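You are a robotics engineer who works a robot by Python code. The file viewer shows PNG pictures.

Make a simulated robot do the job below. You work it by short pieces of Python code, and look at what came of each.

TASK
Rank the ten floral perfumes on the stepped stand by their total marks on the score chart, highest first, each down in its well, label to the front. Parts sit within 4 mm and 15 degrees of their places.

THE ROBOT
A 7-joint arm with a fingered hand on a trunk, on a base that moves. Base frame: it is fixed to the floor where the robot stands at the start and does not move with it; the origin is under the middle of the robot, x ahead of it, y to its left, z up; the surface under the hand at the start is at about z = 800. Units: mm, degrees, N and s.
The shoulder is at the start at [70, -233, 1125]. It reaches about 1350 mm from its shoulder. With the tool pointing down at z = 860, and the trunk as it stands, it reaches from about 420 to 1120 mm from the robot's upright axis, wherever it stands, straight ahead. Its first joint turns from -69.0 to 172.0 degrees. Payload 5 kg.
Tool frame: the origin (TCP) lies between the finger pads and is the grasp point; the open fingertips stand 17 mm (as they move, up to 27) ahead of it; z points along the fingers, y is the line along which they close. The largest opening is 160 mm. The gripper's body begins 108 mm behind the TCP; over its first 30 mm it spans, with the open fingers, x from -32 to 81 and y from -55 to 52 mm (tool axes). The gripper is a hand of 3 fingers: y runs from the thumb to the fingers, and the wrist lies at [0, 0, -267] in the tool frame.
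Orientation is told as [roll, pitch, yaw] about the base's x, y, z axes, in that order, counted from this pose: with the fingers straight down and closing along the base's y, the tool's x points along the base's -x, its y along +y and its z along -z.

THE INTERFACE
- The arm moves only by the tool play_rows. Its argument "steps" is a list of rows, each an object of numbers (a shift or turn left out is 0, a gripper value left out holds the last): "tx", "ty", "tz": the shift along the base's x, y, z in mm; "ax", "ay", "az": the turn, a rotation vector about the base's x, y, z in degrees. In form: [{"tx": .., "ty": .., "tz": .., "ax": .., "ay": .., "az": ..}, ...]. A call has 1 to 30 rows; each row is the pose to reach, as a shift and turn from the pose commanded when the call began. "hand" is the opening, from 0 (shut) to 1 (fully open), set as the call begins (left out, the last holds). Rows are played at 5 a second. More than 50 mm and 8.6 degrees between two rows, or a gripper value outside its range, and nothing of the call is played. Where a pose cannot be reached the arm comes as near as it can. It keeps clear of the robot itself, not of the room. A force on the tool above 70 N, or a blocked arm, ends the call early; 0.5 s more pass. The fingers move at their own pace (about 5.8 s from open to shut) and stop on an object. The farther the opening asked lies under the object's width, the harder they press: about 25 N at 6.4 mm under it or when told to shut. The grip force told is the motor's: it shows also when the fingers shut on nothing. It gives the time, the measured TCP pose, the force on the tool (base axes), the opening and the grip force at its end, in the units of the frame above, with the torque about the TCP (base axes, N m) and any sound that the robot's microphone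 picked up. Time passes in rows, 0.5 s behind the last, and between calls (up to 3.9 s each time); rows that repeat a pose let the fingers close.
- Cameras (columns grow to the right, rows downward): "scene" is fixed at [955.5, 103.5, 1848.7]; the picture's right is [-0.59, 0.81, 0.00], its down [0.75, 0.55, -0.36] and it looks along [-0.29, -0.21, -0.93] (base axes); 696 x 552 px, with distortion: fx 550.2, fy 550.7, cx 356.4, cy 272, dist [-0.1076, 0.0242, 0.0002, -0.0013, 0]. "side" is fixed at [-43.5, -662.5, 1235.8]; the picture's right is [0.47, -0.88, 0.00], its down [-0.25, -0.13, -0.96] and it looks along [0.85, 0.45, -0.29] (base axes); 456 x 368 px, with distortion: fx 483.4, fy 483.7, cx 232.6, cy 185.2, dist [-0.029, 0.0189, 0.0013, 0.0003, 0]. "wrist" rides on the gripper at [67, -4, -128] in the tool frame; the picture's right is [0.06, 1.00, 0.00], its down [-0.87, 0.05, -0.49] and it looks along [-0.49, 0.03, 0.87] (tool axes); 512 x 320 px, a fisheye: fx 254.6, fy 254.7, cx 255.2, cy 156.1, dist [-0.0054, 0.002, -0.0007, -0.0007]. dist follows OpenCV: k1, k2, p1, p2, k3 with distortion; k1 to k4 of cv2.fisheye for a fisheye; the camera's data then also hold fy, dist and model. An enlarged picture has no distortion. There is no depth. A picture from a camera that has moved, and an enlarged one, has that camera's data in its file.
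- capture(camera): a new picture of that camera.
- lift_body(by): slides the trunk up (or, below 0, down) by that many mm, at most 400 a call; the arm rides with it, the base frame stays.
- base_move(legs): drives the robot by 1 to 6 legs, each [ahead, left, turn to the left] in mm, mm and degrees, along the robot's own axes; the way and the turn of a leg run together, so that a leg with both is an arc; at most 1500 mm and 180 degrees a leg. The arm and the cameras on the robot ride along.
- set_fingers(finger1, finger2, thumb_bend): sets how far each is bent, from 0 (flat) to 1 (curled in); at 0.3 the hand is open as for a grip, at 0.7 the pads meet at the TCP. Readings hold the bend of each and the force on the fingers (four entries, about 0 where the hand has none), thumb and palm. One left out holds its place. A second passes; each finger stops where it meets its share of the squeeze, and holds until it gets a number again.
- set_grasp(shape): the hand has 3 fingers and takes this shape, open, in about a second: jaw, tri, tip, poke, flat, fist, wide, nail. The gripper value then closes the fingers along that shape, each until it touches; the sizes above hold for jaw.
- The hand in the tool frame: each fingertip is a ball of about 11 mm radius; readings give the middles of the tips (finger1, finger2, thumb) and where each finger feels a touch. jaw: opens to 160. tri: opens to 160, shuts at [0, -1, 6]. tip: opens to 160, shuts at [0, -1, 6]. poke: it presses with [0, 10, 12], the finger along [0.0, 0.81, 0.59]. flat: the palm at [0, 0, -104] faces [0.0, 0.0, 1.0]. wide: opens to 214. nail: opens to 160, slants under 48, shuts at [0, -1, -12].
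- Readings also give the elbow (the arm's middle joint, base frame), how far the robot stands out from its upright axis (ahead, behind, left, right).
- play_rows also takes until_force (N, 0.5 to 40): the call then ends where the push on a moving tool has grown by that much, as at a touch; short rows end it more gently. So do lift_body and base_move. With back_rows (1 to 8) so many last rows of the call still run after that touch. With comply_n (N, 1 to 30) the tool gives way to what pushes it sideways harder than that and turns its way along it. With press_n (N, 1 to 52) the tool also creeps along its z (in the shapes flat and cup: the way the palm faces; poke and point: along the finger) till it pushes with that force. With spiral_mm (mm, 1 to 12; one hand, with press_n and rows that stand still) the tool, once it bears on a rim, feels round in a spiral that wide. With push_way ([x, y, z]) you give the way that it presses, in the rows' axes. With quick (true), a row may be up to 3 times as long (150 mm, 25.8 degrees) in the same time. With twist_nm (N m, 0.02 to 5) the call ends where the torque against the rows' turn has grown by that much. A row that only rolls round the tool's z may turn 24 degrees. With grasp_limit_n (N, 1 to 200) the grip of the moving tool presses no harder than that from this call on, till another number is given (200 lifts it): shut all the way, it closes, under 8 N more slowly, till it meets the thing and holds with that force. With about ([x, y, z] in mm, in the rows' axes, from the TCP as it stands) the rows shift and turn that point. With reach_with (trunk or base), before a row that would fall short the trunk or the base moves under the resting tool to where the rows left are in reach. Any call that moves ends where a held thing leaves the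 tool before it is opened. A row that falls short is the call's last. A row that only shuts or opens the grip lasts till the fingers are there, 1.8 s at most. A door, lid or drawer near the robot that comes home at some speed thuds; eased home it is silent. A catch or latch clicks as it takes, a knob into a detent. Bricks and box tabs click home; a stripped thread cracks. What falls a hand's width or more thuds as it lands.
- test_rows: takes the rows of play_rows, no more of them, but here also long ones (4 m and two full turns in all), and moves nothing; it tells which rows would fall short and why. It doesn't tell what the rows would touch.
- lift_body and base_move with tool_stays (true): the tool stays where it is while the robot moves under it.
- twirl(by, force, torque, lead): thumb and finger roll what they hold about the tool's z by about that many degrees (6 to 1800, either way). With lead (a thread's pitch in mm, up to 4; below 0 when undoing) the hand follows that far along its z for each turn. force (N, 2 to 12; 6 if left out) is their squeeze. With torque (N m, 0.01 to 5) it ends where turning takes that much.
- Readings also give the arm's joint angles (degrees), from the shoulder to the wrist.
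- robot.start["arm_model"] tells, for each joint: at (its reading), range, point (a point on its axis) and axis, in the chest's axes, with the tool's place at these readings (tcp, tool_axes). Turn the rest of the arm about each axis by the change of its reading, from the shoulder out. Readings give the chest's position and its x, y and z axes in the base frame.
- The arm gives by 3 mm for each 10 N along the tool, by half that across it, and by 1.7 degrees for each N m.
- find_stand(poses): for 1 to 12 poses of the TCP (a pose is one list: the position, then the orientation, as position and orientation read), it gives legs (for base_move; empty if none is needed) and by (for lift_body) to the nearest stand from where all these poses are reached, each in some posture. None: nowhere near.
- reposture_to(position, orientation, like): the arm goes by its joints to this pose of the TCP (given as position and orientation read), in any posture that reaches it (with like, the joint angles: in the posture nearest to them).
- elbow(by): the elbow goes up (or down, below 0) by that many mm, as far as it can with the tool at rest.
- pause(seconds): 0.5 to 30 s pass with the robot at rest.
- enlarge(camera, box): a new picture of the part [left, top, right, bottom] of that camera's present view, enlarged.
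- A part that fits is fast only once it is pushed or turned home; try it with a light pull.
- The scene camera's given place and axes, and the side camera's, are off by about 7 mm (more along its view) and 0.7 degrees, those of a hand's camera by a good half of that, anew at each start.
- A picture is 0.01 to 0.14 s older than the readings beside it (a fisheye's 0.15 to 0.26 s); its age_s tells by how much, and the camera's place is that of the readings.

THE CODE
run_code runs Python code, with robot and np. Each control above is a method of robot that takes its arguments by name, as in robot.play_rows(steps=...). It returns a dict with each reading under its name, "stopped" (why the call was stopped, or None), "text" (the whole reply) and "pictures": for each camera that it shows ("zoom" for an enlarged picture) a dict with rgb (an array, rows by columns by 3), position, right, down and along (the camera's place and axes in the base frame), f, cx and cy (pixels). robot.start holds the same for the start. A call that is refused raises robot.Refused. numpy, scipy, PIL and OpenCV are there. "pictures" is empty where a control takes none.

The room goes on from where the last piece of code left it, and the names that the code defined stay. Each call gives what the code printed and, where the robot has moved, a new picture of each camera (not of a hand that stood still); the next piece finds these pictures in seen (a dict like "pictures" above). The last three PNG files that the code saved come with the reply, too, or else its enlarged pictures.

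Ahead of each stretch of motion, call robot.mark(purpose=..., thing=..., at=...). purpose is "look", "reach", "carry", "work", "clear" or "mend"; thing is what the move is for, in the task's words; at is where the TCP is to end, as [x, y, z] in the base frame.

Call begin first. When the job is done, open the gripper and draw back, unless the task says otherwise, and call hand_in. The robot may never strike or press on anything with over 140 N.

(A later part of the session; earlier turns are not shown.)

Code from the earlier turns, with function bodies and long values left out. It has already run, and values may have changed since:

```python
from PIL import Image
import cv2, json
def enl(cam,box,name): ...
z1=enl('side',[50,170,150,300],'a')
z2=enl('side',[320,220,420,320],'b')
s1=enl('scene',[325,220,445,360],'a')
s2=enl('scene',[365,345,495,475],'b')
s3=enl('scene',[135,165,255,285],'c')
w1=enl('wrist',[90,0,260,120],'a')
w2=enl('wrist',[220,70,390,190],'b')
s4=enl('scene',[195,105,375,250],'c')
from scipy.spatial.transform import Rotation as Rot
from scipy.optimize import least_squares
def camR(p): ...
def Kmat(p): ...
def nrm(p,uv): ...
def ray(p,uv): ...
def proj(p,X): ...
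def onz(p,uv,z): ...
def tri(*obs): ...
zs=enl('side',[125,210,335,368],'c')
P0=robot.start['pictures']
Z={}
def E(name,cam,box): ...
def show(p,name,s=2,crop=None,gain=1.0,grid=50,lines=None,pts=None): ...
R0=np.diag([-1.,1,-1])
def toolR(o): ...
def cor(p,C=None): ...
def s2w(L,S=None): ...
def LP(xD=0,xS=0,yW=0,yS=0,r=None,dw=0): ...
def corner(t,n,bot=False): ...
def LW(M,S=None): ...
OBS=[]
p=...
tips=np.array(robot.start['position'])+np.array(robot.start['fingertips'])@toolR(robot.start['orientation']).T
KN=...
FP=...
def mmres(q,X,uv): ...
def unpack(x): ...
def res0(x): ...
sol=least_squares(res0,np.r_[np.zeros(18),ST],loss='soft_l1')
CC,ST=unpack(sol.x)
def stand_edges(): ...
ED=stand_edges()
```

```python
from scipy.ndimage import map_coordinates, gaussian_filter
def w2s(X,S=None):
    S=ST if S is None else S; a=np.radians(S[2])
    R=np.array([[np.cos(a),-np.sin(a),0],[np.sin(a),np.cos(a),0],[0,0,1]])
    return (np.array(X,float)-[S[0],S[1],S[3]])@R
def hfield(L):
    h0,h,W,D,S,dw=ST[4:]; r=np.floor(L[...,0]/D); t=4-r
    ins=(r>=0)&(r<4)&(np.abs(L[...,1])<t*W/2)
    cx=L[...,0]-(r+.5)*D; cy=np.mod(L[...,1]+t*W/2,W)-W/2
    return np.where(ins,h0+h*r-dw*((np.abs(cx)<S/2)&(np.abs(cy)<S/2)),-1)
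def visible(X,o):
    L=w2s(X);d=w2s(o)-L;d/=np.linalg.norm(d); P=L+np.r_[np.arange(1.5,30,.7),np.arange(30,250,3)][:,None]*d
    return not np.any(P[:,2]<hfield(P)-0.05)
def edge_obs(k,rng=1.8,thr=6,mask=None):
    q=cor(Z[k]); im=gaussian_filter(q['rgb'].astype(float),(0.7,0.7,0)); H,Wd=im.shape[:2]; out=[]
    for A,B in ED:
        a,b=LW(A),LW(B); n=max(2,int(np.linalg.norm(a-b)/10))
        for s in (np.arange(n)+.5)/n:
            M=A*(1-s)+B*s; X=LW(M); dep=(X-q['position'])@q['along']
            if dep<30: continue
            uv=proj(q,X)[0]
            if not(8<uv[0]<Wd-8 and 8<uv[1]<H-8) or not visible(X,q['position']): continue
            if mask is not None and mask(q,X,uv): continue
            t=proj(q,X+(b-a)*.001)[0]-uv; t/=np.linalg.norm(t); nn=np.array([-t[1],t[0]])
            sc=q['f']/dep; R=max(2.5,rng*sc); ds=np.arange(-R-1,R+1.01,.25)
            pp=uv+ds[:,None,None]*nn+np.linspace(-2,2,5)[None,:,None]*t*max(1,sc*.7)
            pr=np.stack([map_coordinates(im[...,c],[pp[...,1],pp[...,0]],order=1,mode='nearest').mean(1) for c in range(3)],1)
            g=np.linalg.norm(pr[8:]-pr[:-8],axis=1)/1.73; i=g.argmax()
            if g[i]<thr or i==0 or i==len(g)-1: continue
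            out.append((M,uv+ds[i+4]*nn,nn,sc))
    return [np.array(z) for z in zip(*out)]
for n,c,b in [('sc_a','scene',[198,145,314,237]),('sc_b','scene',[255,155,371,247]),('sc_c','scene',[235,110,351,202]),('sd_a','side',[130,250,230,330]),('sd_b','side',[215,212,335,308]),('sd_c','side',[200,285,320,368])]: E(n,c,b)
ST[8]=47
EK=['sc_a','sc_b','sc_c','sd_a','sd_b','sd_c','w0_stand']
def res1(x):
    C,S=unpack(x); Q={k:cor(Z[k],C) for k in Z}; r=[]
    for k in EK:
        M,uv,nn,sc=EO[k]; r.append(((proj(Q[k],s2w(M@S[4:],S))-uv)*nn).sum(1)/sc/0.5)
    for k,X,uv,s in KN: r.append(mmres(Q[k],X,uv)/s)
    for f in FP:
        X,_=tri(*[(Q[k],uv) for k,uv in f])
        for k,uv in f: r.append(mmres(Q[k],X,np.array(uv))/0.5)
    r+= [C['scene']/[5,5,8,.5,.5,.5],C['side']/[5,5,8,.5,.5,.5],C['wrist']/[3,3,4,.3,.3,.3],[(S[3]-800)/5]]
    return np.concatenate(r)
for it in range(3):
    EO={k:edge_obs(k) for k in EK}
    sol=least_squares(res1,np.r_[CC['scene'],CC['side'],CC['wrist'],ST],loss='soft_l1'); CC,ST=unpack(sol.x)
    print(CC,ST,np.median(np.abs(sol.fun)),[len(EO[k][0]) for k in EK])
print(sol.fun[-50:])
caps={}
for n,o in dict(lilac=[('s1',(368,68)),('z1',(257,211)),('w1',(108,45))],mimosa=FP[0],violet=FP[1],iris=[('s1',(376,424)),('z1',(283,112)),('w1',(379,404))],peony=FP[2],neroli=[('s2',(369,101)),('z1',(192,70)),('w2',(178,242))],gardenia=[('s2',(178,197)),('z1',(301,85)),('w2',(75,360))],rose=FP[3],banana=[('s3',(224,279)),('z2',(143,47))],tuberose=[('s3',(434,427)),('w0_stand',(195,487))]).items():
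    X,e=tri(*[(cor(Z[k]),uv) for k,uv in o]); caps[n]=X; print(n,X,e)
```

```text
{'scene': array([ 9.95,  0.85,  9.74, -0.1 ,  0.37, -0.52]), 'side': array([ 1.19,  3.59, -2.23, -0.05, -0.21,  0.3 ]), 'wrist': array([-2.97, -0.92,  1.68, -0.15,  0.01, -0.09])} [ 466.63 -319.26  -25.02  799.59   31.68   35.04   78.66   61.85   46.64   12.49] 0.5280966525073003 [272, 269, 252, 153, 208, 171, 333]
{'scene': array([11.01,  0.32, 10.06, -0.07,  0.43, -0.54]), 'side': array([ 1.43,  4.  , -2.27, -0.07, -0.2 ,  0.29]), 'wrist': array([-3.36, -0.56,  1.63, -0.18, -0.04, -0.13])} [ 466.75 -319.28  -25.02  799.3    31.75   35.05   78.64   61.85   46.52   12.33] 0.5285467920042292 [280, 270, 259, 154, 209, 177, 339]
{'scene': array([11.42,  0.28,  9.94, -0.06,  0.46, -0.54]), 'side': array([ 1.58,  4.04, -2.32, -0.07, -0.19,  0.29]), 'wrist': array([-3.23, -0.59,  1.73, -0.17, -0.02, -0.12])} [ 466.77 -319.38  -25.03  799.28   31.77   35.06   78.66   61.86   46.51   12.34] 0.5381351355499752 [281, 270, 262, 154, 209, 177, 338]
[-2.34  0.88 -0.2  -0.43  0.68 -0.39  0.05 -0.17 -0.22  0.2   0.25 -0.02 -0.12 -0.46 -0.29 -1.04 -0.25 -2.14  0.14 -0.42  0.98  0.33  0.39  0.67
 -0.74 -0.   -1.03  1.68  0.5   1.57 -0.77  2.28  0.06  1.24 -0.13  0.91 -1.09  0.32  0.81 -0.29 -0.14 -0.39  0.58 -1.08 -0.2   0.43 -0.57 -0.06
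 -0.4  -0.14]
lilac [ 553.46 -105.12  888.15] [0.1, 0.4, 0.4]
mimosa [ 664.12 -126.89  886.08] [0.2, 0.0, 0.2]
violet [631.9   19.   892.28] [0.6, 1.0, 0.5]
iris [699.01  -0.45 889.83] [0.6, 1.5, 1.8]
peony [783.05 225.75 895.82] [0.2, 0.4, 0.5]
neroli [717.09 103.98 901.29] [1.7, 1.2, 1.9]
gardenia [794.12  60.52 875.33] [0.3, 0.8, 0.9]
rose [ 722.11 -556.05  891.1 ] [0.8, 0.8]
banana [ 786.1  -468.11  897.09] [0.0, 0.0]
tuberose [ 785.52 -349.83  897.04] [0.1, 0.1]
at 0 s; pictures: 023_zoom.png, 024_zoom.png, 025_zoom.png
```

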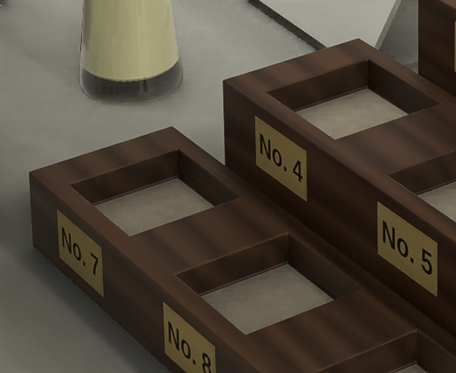

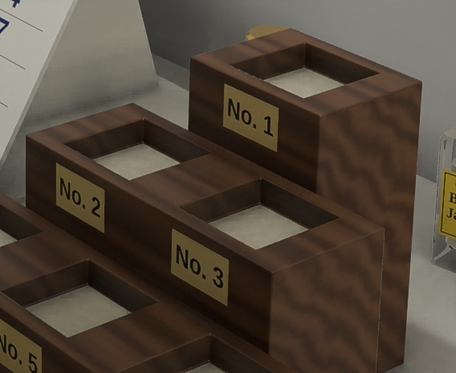

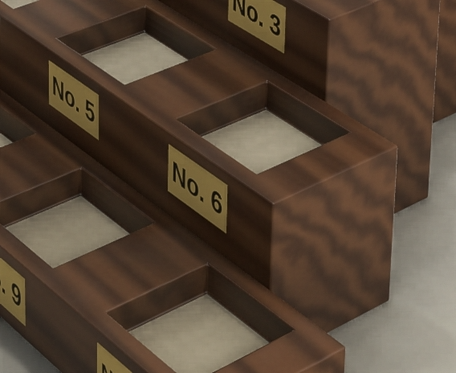

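```python
CUR={c:dict(P0[c],cam=c) for c in P0}
SZ={'scene':(696,552),'side':(456,368),'wrist':(512,320)}
def EA(name,cam,X,half=65):
    q=cor(CUR[cam]); uv=proj(q,X)[0]; d=np.linalg.norm(np.array(X)-q['position']); h=max(half*q['f']/d,10)
    W,H=SZ[cam]; b=[max(0,uv[0]-h),max(0,uv[1]-h),min(W,uv[0]+h),min(H,uv[1]+h)]
    if b[2]-b[0]<10 or b[3]-b[1]<10: return None
    return E(name,cam,b)
def virt(q,X,half=60,N=480,up=(0,0,1)):
    # re-aim the picture at X: a virtual pinhole with the same centre
    o=np.array(q['position']); a=np.array(X)-o; d=np.linalg.norm(a); a/=d
    r=np.cross(a,up); r/=np.linalg.norm(r); dn=np.cross(a,r); f=N/2*d/half
    v=dict(position=o,right=r,down=dn,along=a,f=f,cx=(N-1)/2,cy=(N-1)/2)
    g=(np.arange(N)-(N-1)/2)/f; P=o+d*(a+g[None,:,None]*r+g[:,None,None]*dn)
    m=proj(q,P.reshape(-1,3)).reshape(N,N,2).astype(np.float32)
    v['rgb']=cv2.remap(q['rgb'],m[...,0],m[...,1],cv2.INTER_CUBIC); return v
B={n:dict(c=caps[n][:2].copy(),top=caps[n][2]-800) for n in caps}
for n in B:
    X=np.r_[B[n]['c'],845]
    for cam in ('scene','side','wrist'): EA(f'{n}_{cam}',cam,X)
def sheet(names,fn,cams=('scene','side','wrist'),model=None,half=60,N=480):
    rows=[]
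    for n in names:
        X=np.r_[B[n]['c'],845]; row=[]
        for cam in cams:
            k=f'{n}_{cam}'
            if k not in Z: row.append(np.zeros((N,N,3),np.uint8)); continue
            v=virt(cor(Z[k]),X,half,N); V[k]=v
            row.append(show(v,None,1,gain=1.4,lines=[proj(v,L) for L in model(n)] if model else None))
        rows.append(np.hstack(row))
    Image.fromarray(np.vstack(rows)).save(fn+'.png')
V={}
sheet(['iris','tuberose','gardenia'],'a');sheet(['banana','rose','violet'],'b');sheet(['neroli','mimosa','peony','lilac'],'c')
```

```text
at 0 s; pictures: a.png, b.png, c.png
```

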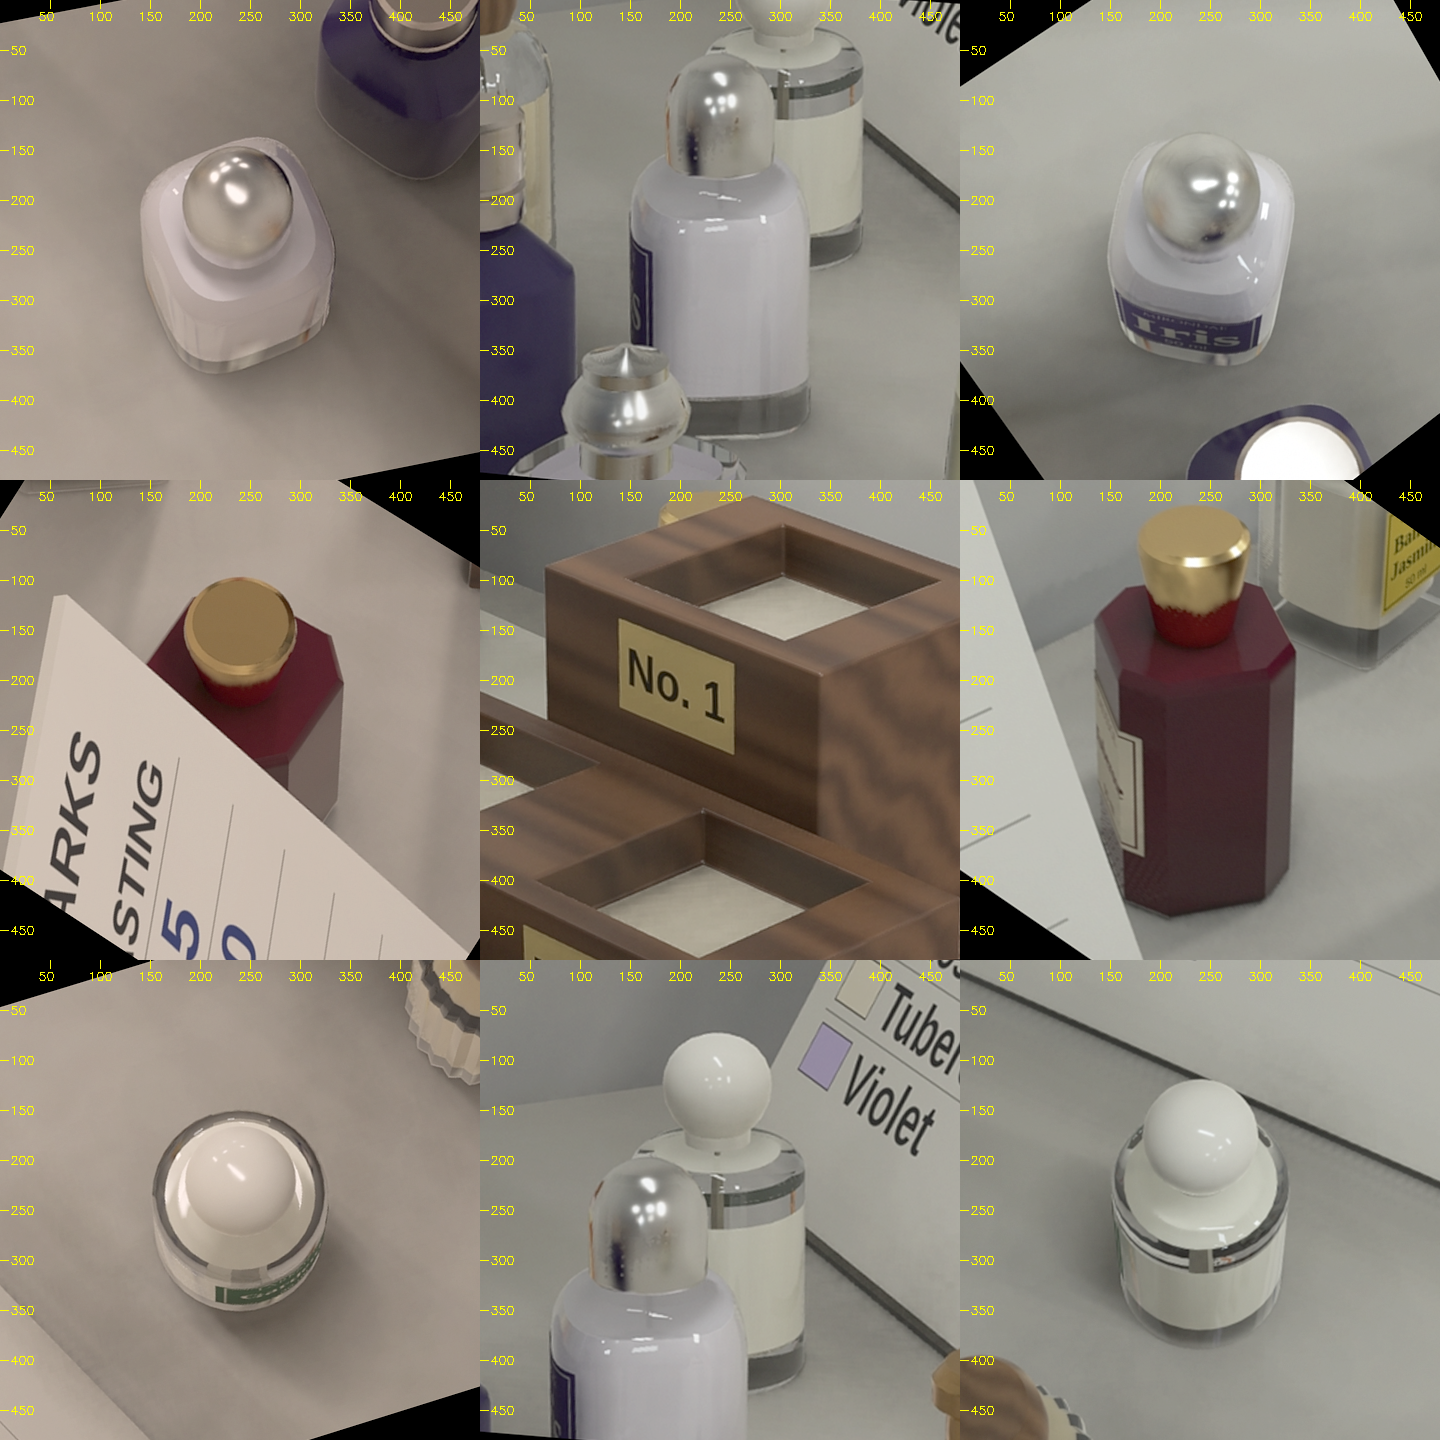

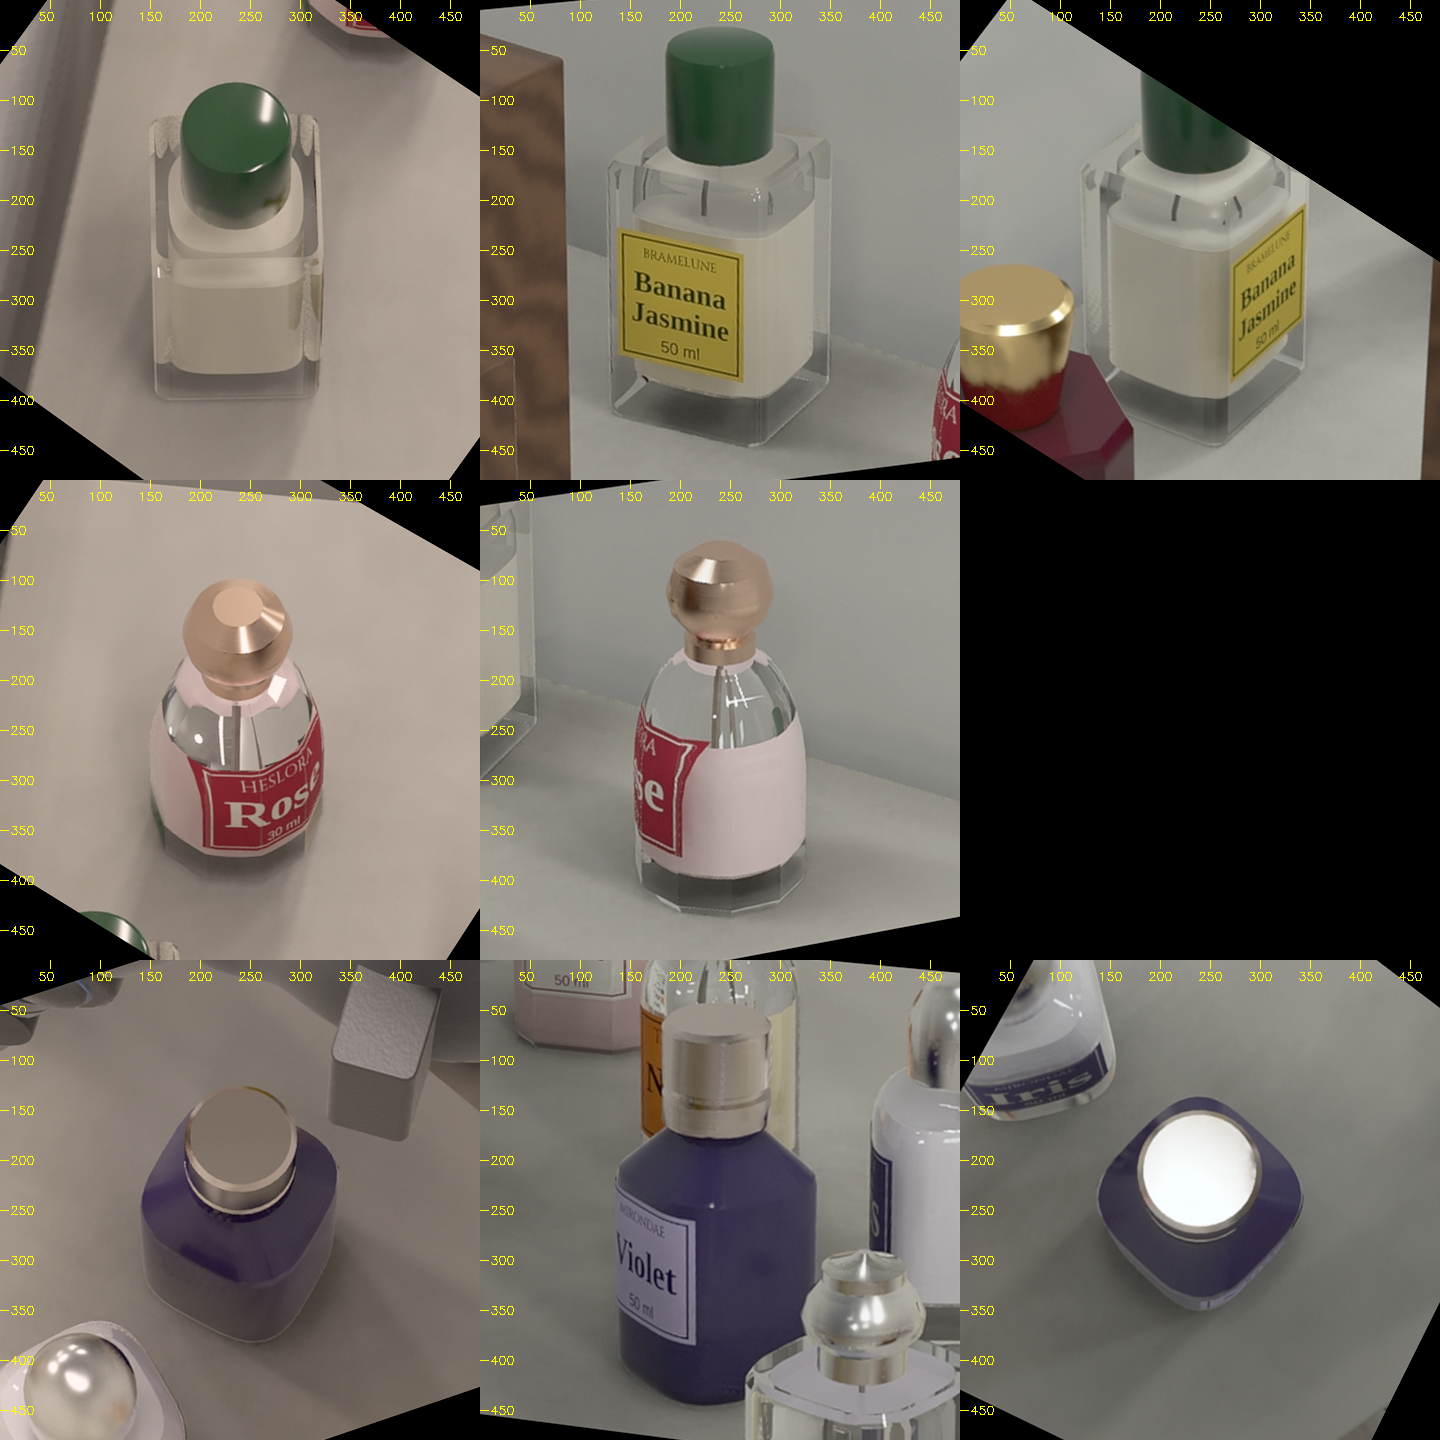

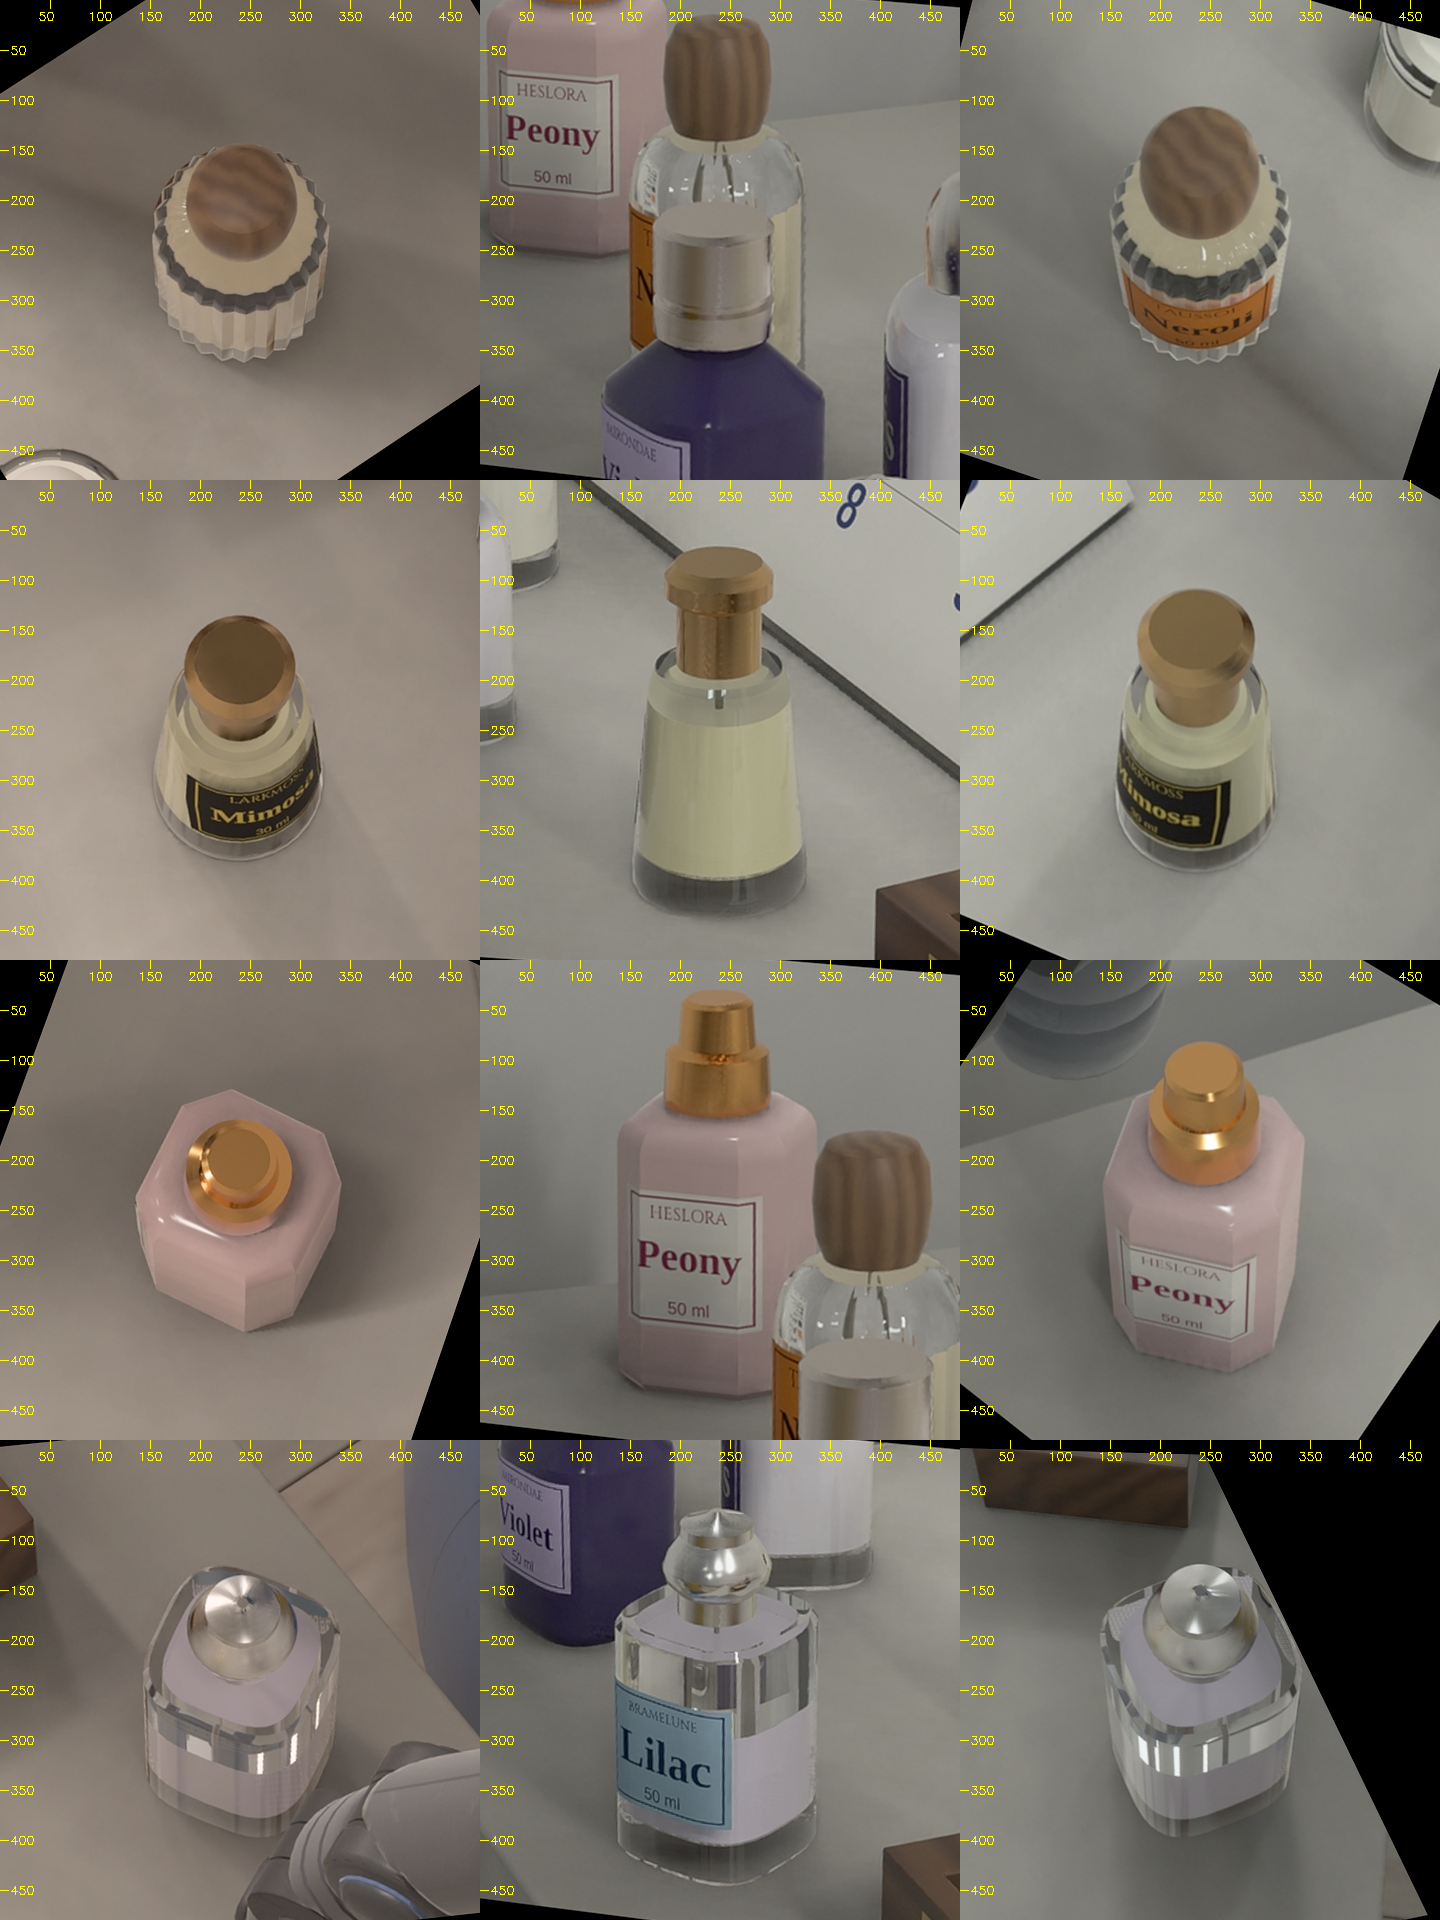

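```python
def cylhit(v,uv,c,R):
    o,d=ray(v,uv); p=o[:2]-c; a=d[:2]@d[:2]; b=p@d[:2]; cc=p@p-R*R; t=(-b-np.sqrt(max(b*b-a*cc,0)))/a; X=o+t*d
    return round(np.degrees(np.arctan2(X[1]-c[1],X[0]-c[0]))%360,1),round(X[2]-800,1)
# centres from the symmetry axis in each re-aimed view
ax={'iris':(238,240,241),'tuberose':(240,None,235),'gardenia':(240,237,241),'banana':(236,240,236),'rose':(237,241,None),'violet':(240,237,240),'neroli':(241,237,240),'mimosa':(239,239,236),'peony':(239,237,244),'lilac':(242,237,240)}
for n,u in ax.items():
    A=[];b=[]
    for cam,uu in zip(('scene','side','wrist'),u):
        if uu is None: continue
        o,d=ray(V[f'{n}_{cam}'],(uu,240)); nn=np.array([-d[1],d[0]]); nn/=np.linalg.norm(nn); A.append(nn); b.append(nn@o[:2])
    A+= [[.3,0],[0,.3]]; b+=list(.3*caps[n][:2])
    c=np.linalg.lstsq(np.array(A),np.array(b),rcond=None)[0]; B[n]['c2']=c; print(n,c,c-caps[n][:2],(np.array(A)@c-b)[:-2])
print('gard',cylhit(V['gardenia_scene'],(215,335),B['gardenia']['c2'],21.3),cylhit(V['gardenia_wrist'],(160,285),B['gardenia']['c2'],21.3))
print('rose',cylhit(V['rose_scene'],(203,360),B['rose']['c2'],21),cylhit(V['rose_scene'],(284,348),B['rose']['c2'],21),cylhit(V['rose_side'],(202,360),B['rose']['c2'],21))
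print('ner',[cylhit(V['neroli_wrist'],u,B['neroli']['c2'],21.3) for u in [(163,275),(237,342),(313,278)]])
print('mim',[cylhit(V['mimosa_scene'],u,B['mimosa']['c2'],20) for u in [(188,350),(273,347)]],[cylhit(V['mimosa_wrist'],u,B['mimosa']['c2'],20) for u in [(262,366),(184,343)]])
def secpts(kind,w=21.25):
    if kind=='oct':
        k=.62; P=np.array([(1,-k),(1,k),(k,1),(-k,1),(-1,k),(-1,-k),(-k,-1),(k,-1),(1,-k)])
    elif kind=='sq':
        k=.9; P=np.array([(1,-k),(1,k),(k,1),(-k,1),(-1,k),(-1,-k),(-k,-1),(k,-1),(1,-k)])
    else:
        e=4 if kind=='se' else 2; t=np.linspace(0,2*np.pi,49); r=(np.abs(np.cos(t))**e+np.abs(np.sin(t))**e)**(-1/e); P=np.c_[r*np.cos(t),r*np.sin(t)]
    return P*w
for n,k,a,sh,top in [('iris','se',136,56,92),('tuberose','oct',36,68,97),('gardenia','r',56,56,88),('banana','sq',165,68,97),('rose','r',103,40,91),('violet','se',168,54,92),('neroli','r',197,60,101),('mimosa','r',60,57,86),('peony','oct',206,64,96),('lilac','se',188,60,89)]:
    B[n].update(kind=k,lab=a,sh=sh,top=top,c=B[n]['c2'],z=799.5)
def Rz(a): return Rot.from_euler('z',a,degrees=True).as_matrix()
def bmodel_local(n):
    b=B[n]; P=secpts(b['kind']); C=secpts('r',13)
    L=[np.c_[P,np.full(len(P),z)] for z in (0.5,b['sh'])]+[np.c_[C,np.full(len(C),b['top']-d)] for d in (0,13)]
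    L.append(np.array([[21.25,0,10],[21.25,0,45]])); return L
def bmodel(n):
    b=B[n]; return [l@Rz(b['lab']).T+np.r_[b['c'],b['z']] for l in bmodel_local(n)]
sheet(['iris','tuberose','gardenia'],'a',model=bmodel);sheet(['banana','rose','violet'],'b',model=bmodel);sheet(['neroli','mimosa','peony','lilac'],'c',model=bmodel)
```

```text
iris [698.89  -0.82] [-0.12 -0.37] [-0.09 -0.07  0.  ]
tuberose [ 785.99 -348.53] [0.46 1.3 ] [ 0.13 -0.18]
gardenia [793.09  60.29] [-1.03 -0.23] [ 0.03 -0.13  0.14]
banana [ 786.97 -468.04] [0.87 0.07] [-0.05 -0.01 -0.03]
rose [ 722.62 -556.35] [ 0.51 -0.29] [-0.05  0.01]
violet [631.53  19.21] [-0.37  0.21] [-0.18 -0.22 -0.08]
neroli [716.71 104.13] [-0.38  0.15] [ 0.21 -0.25  0.41]
mimosa [ 664.79 -126.37] [0.67 0.52] [-0.09 -0.12 -0.08]
peony [783.12 225.48] [ 0.07 -0.26] [ 0.05 -0.86  0.89]
lilac [ 553.47 -104.41] [0.01 0.71] [ 0.01 -0.11 -0.09]
gard (np.float64(0.8), np.float64(9.7)) (np.float64(106.6), np.float64(33.8))
rose (np.float64(47.2), np.float64(19.3)) (np.float64(105.6), np.float64(22.1)) (np.float64(160.7), np.float64(20.6))
ner [(np.float64(142.3), np.float64(50.4)), (np.float64(201.0), np.float64(26.9)), (np.float64(261.2), np.float64(48.4))]
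mim [(np.float64(358.8), np.float64(6.0)), (np.float64(65.5), np.float64(17.3))] [(np.float64(126.5), np.float64(11.6)), (np.float64(63.7), np.float64(16.6))]
at 0 s; pictures: a.png, b.png, c.png
```

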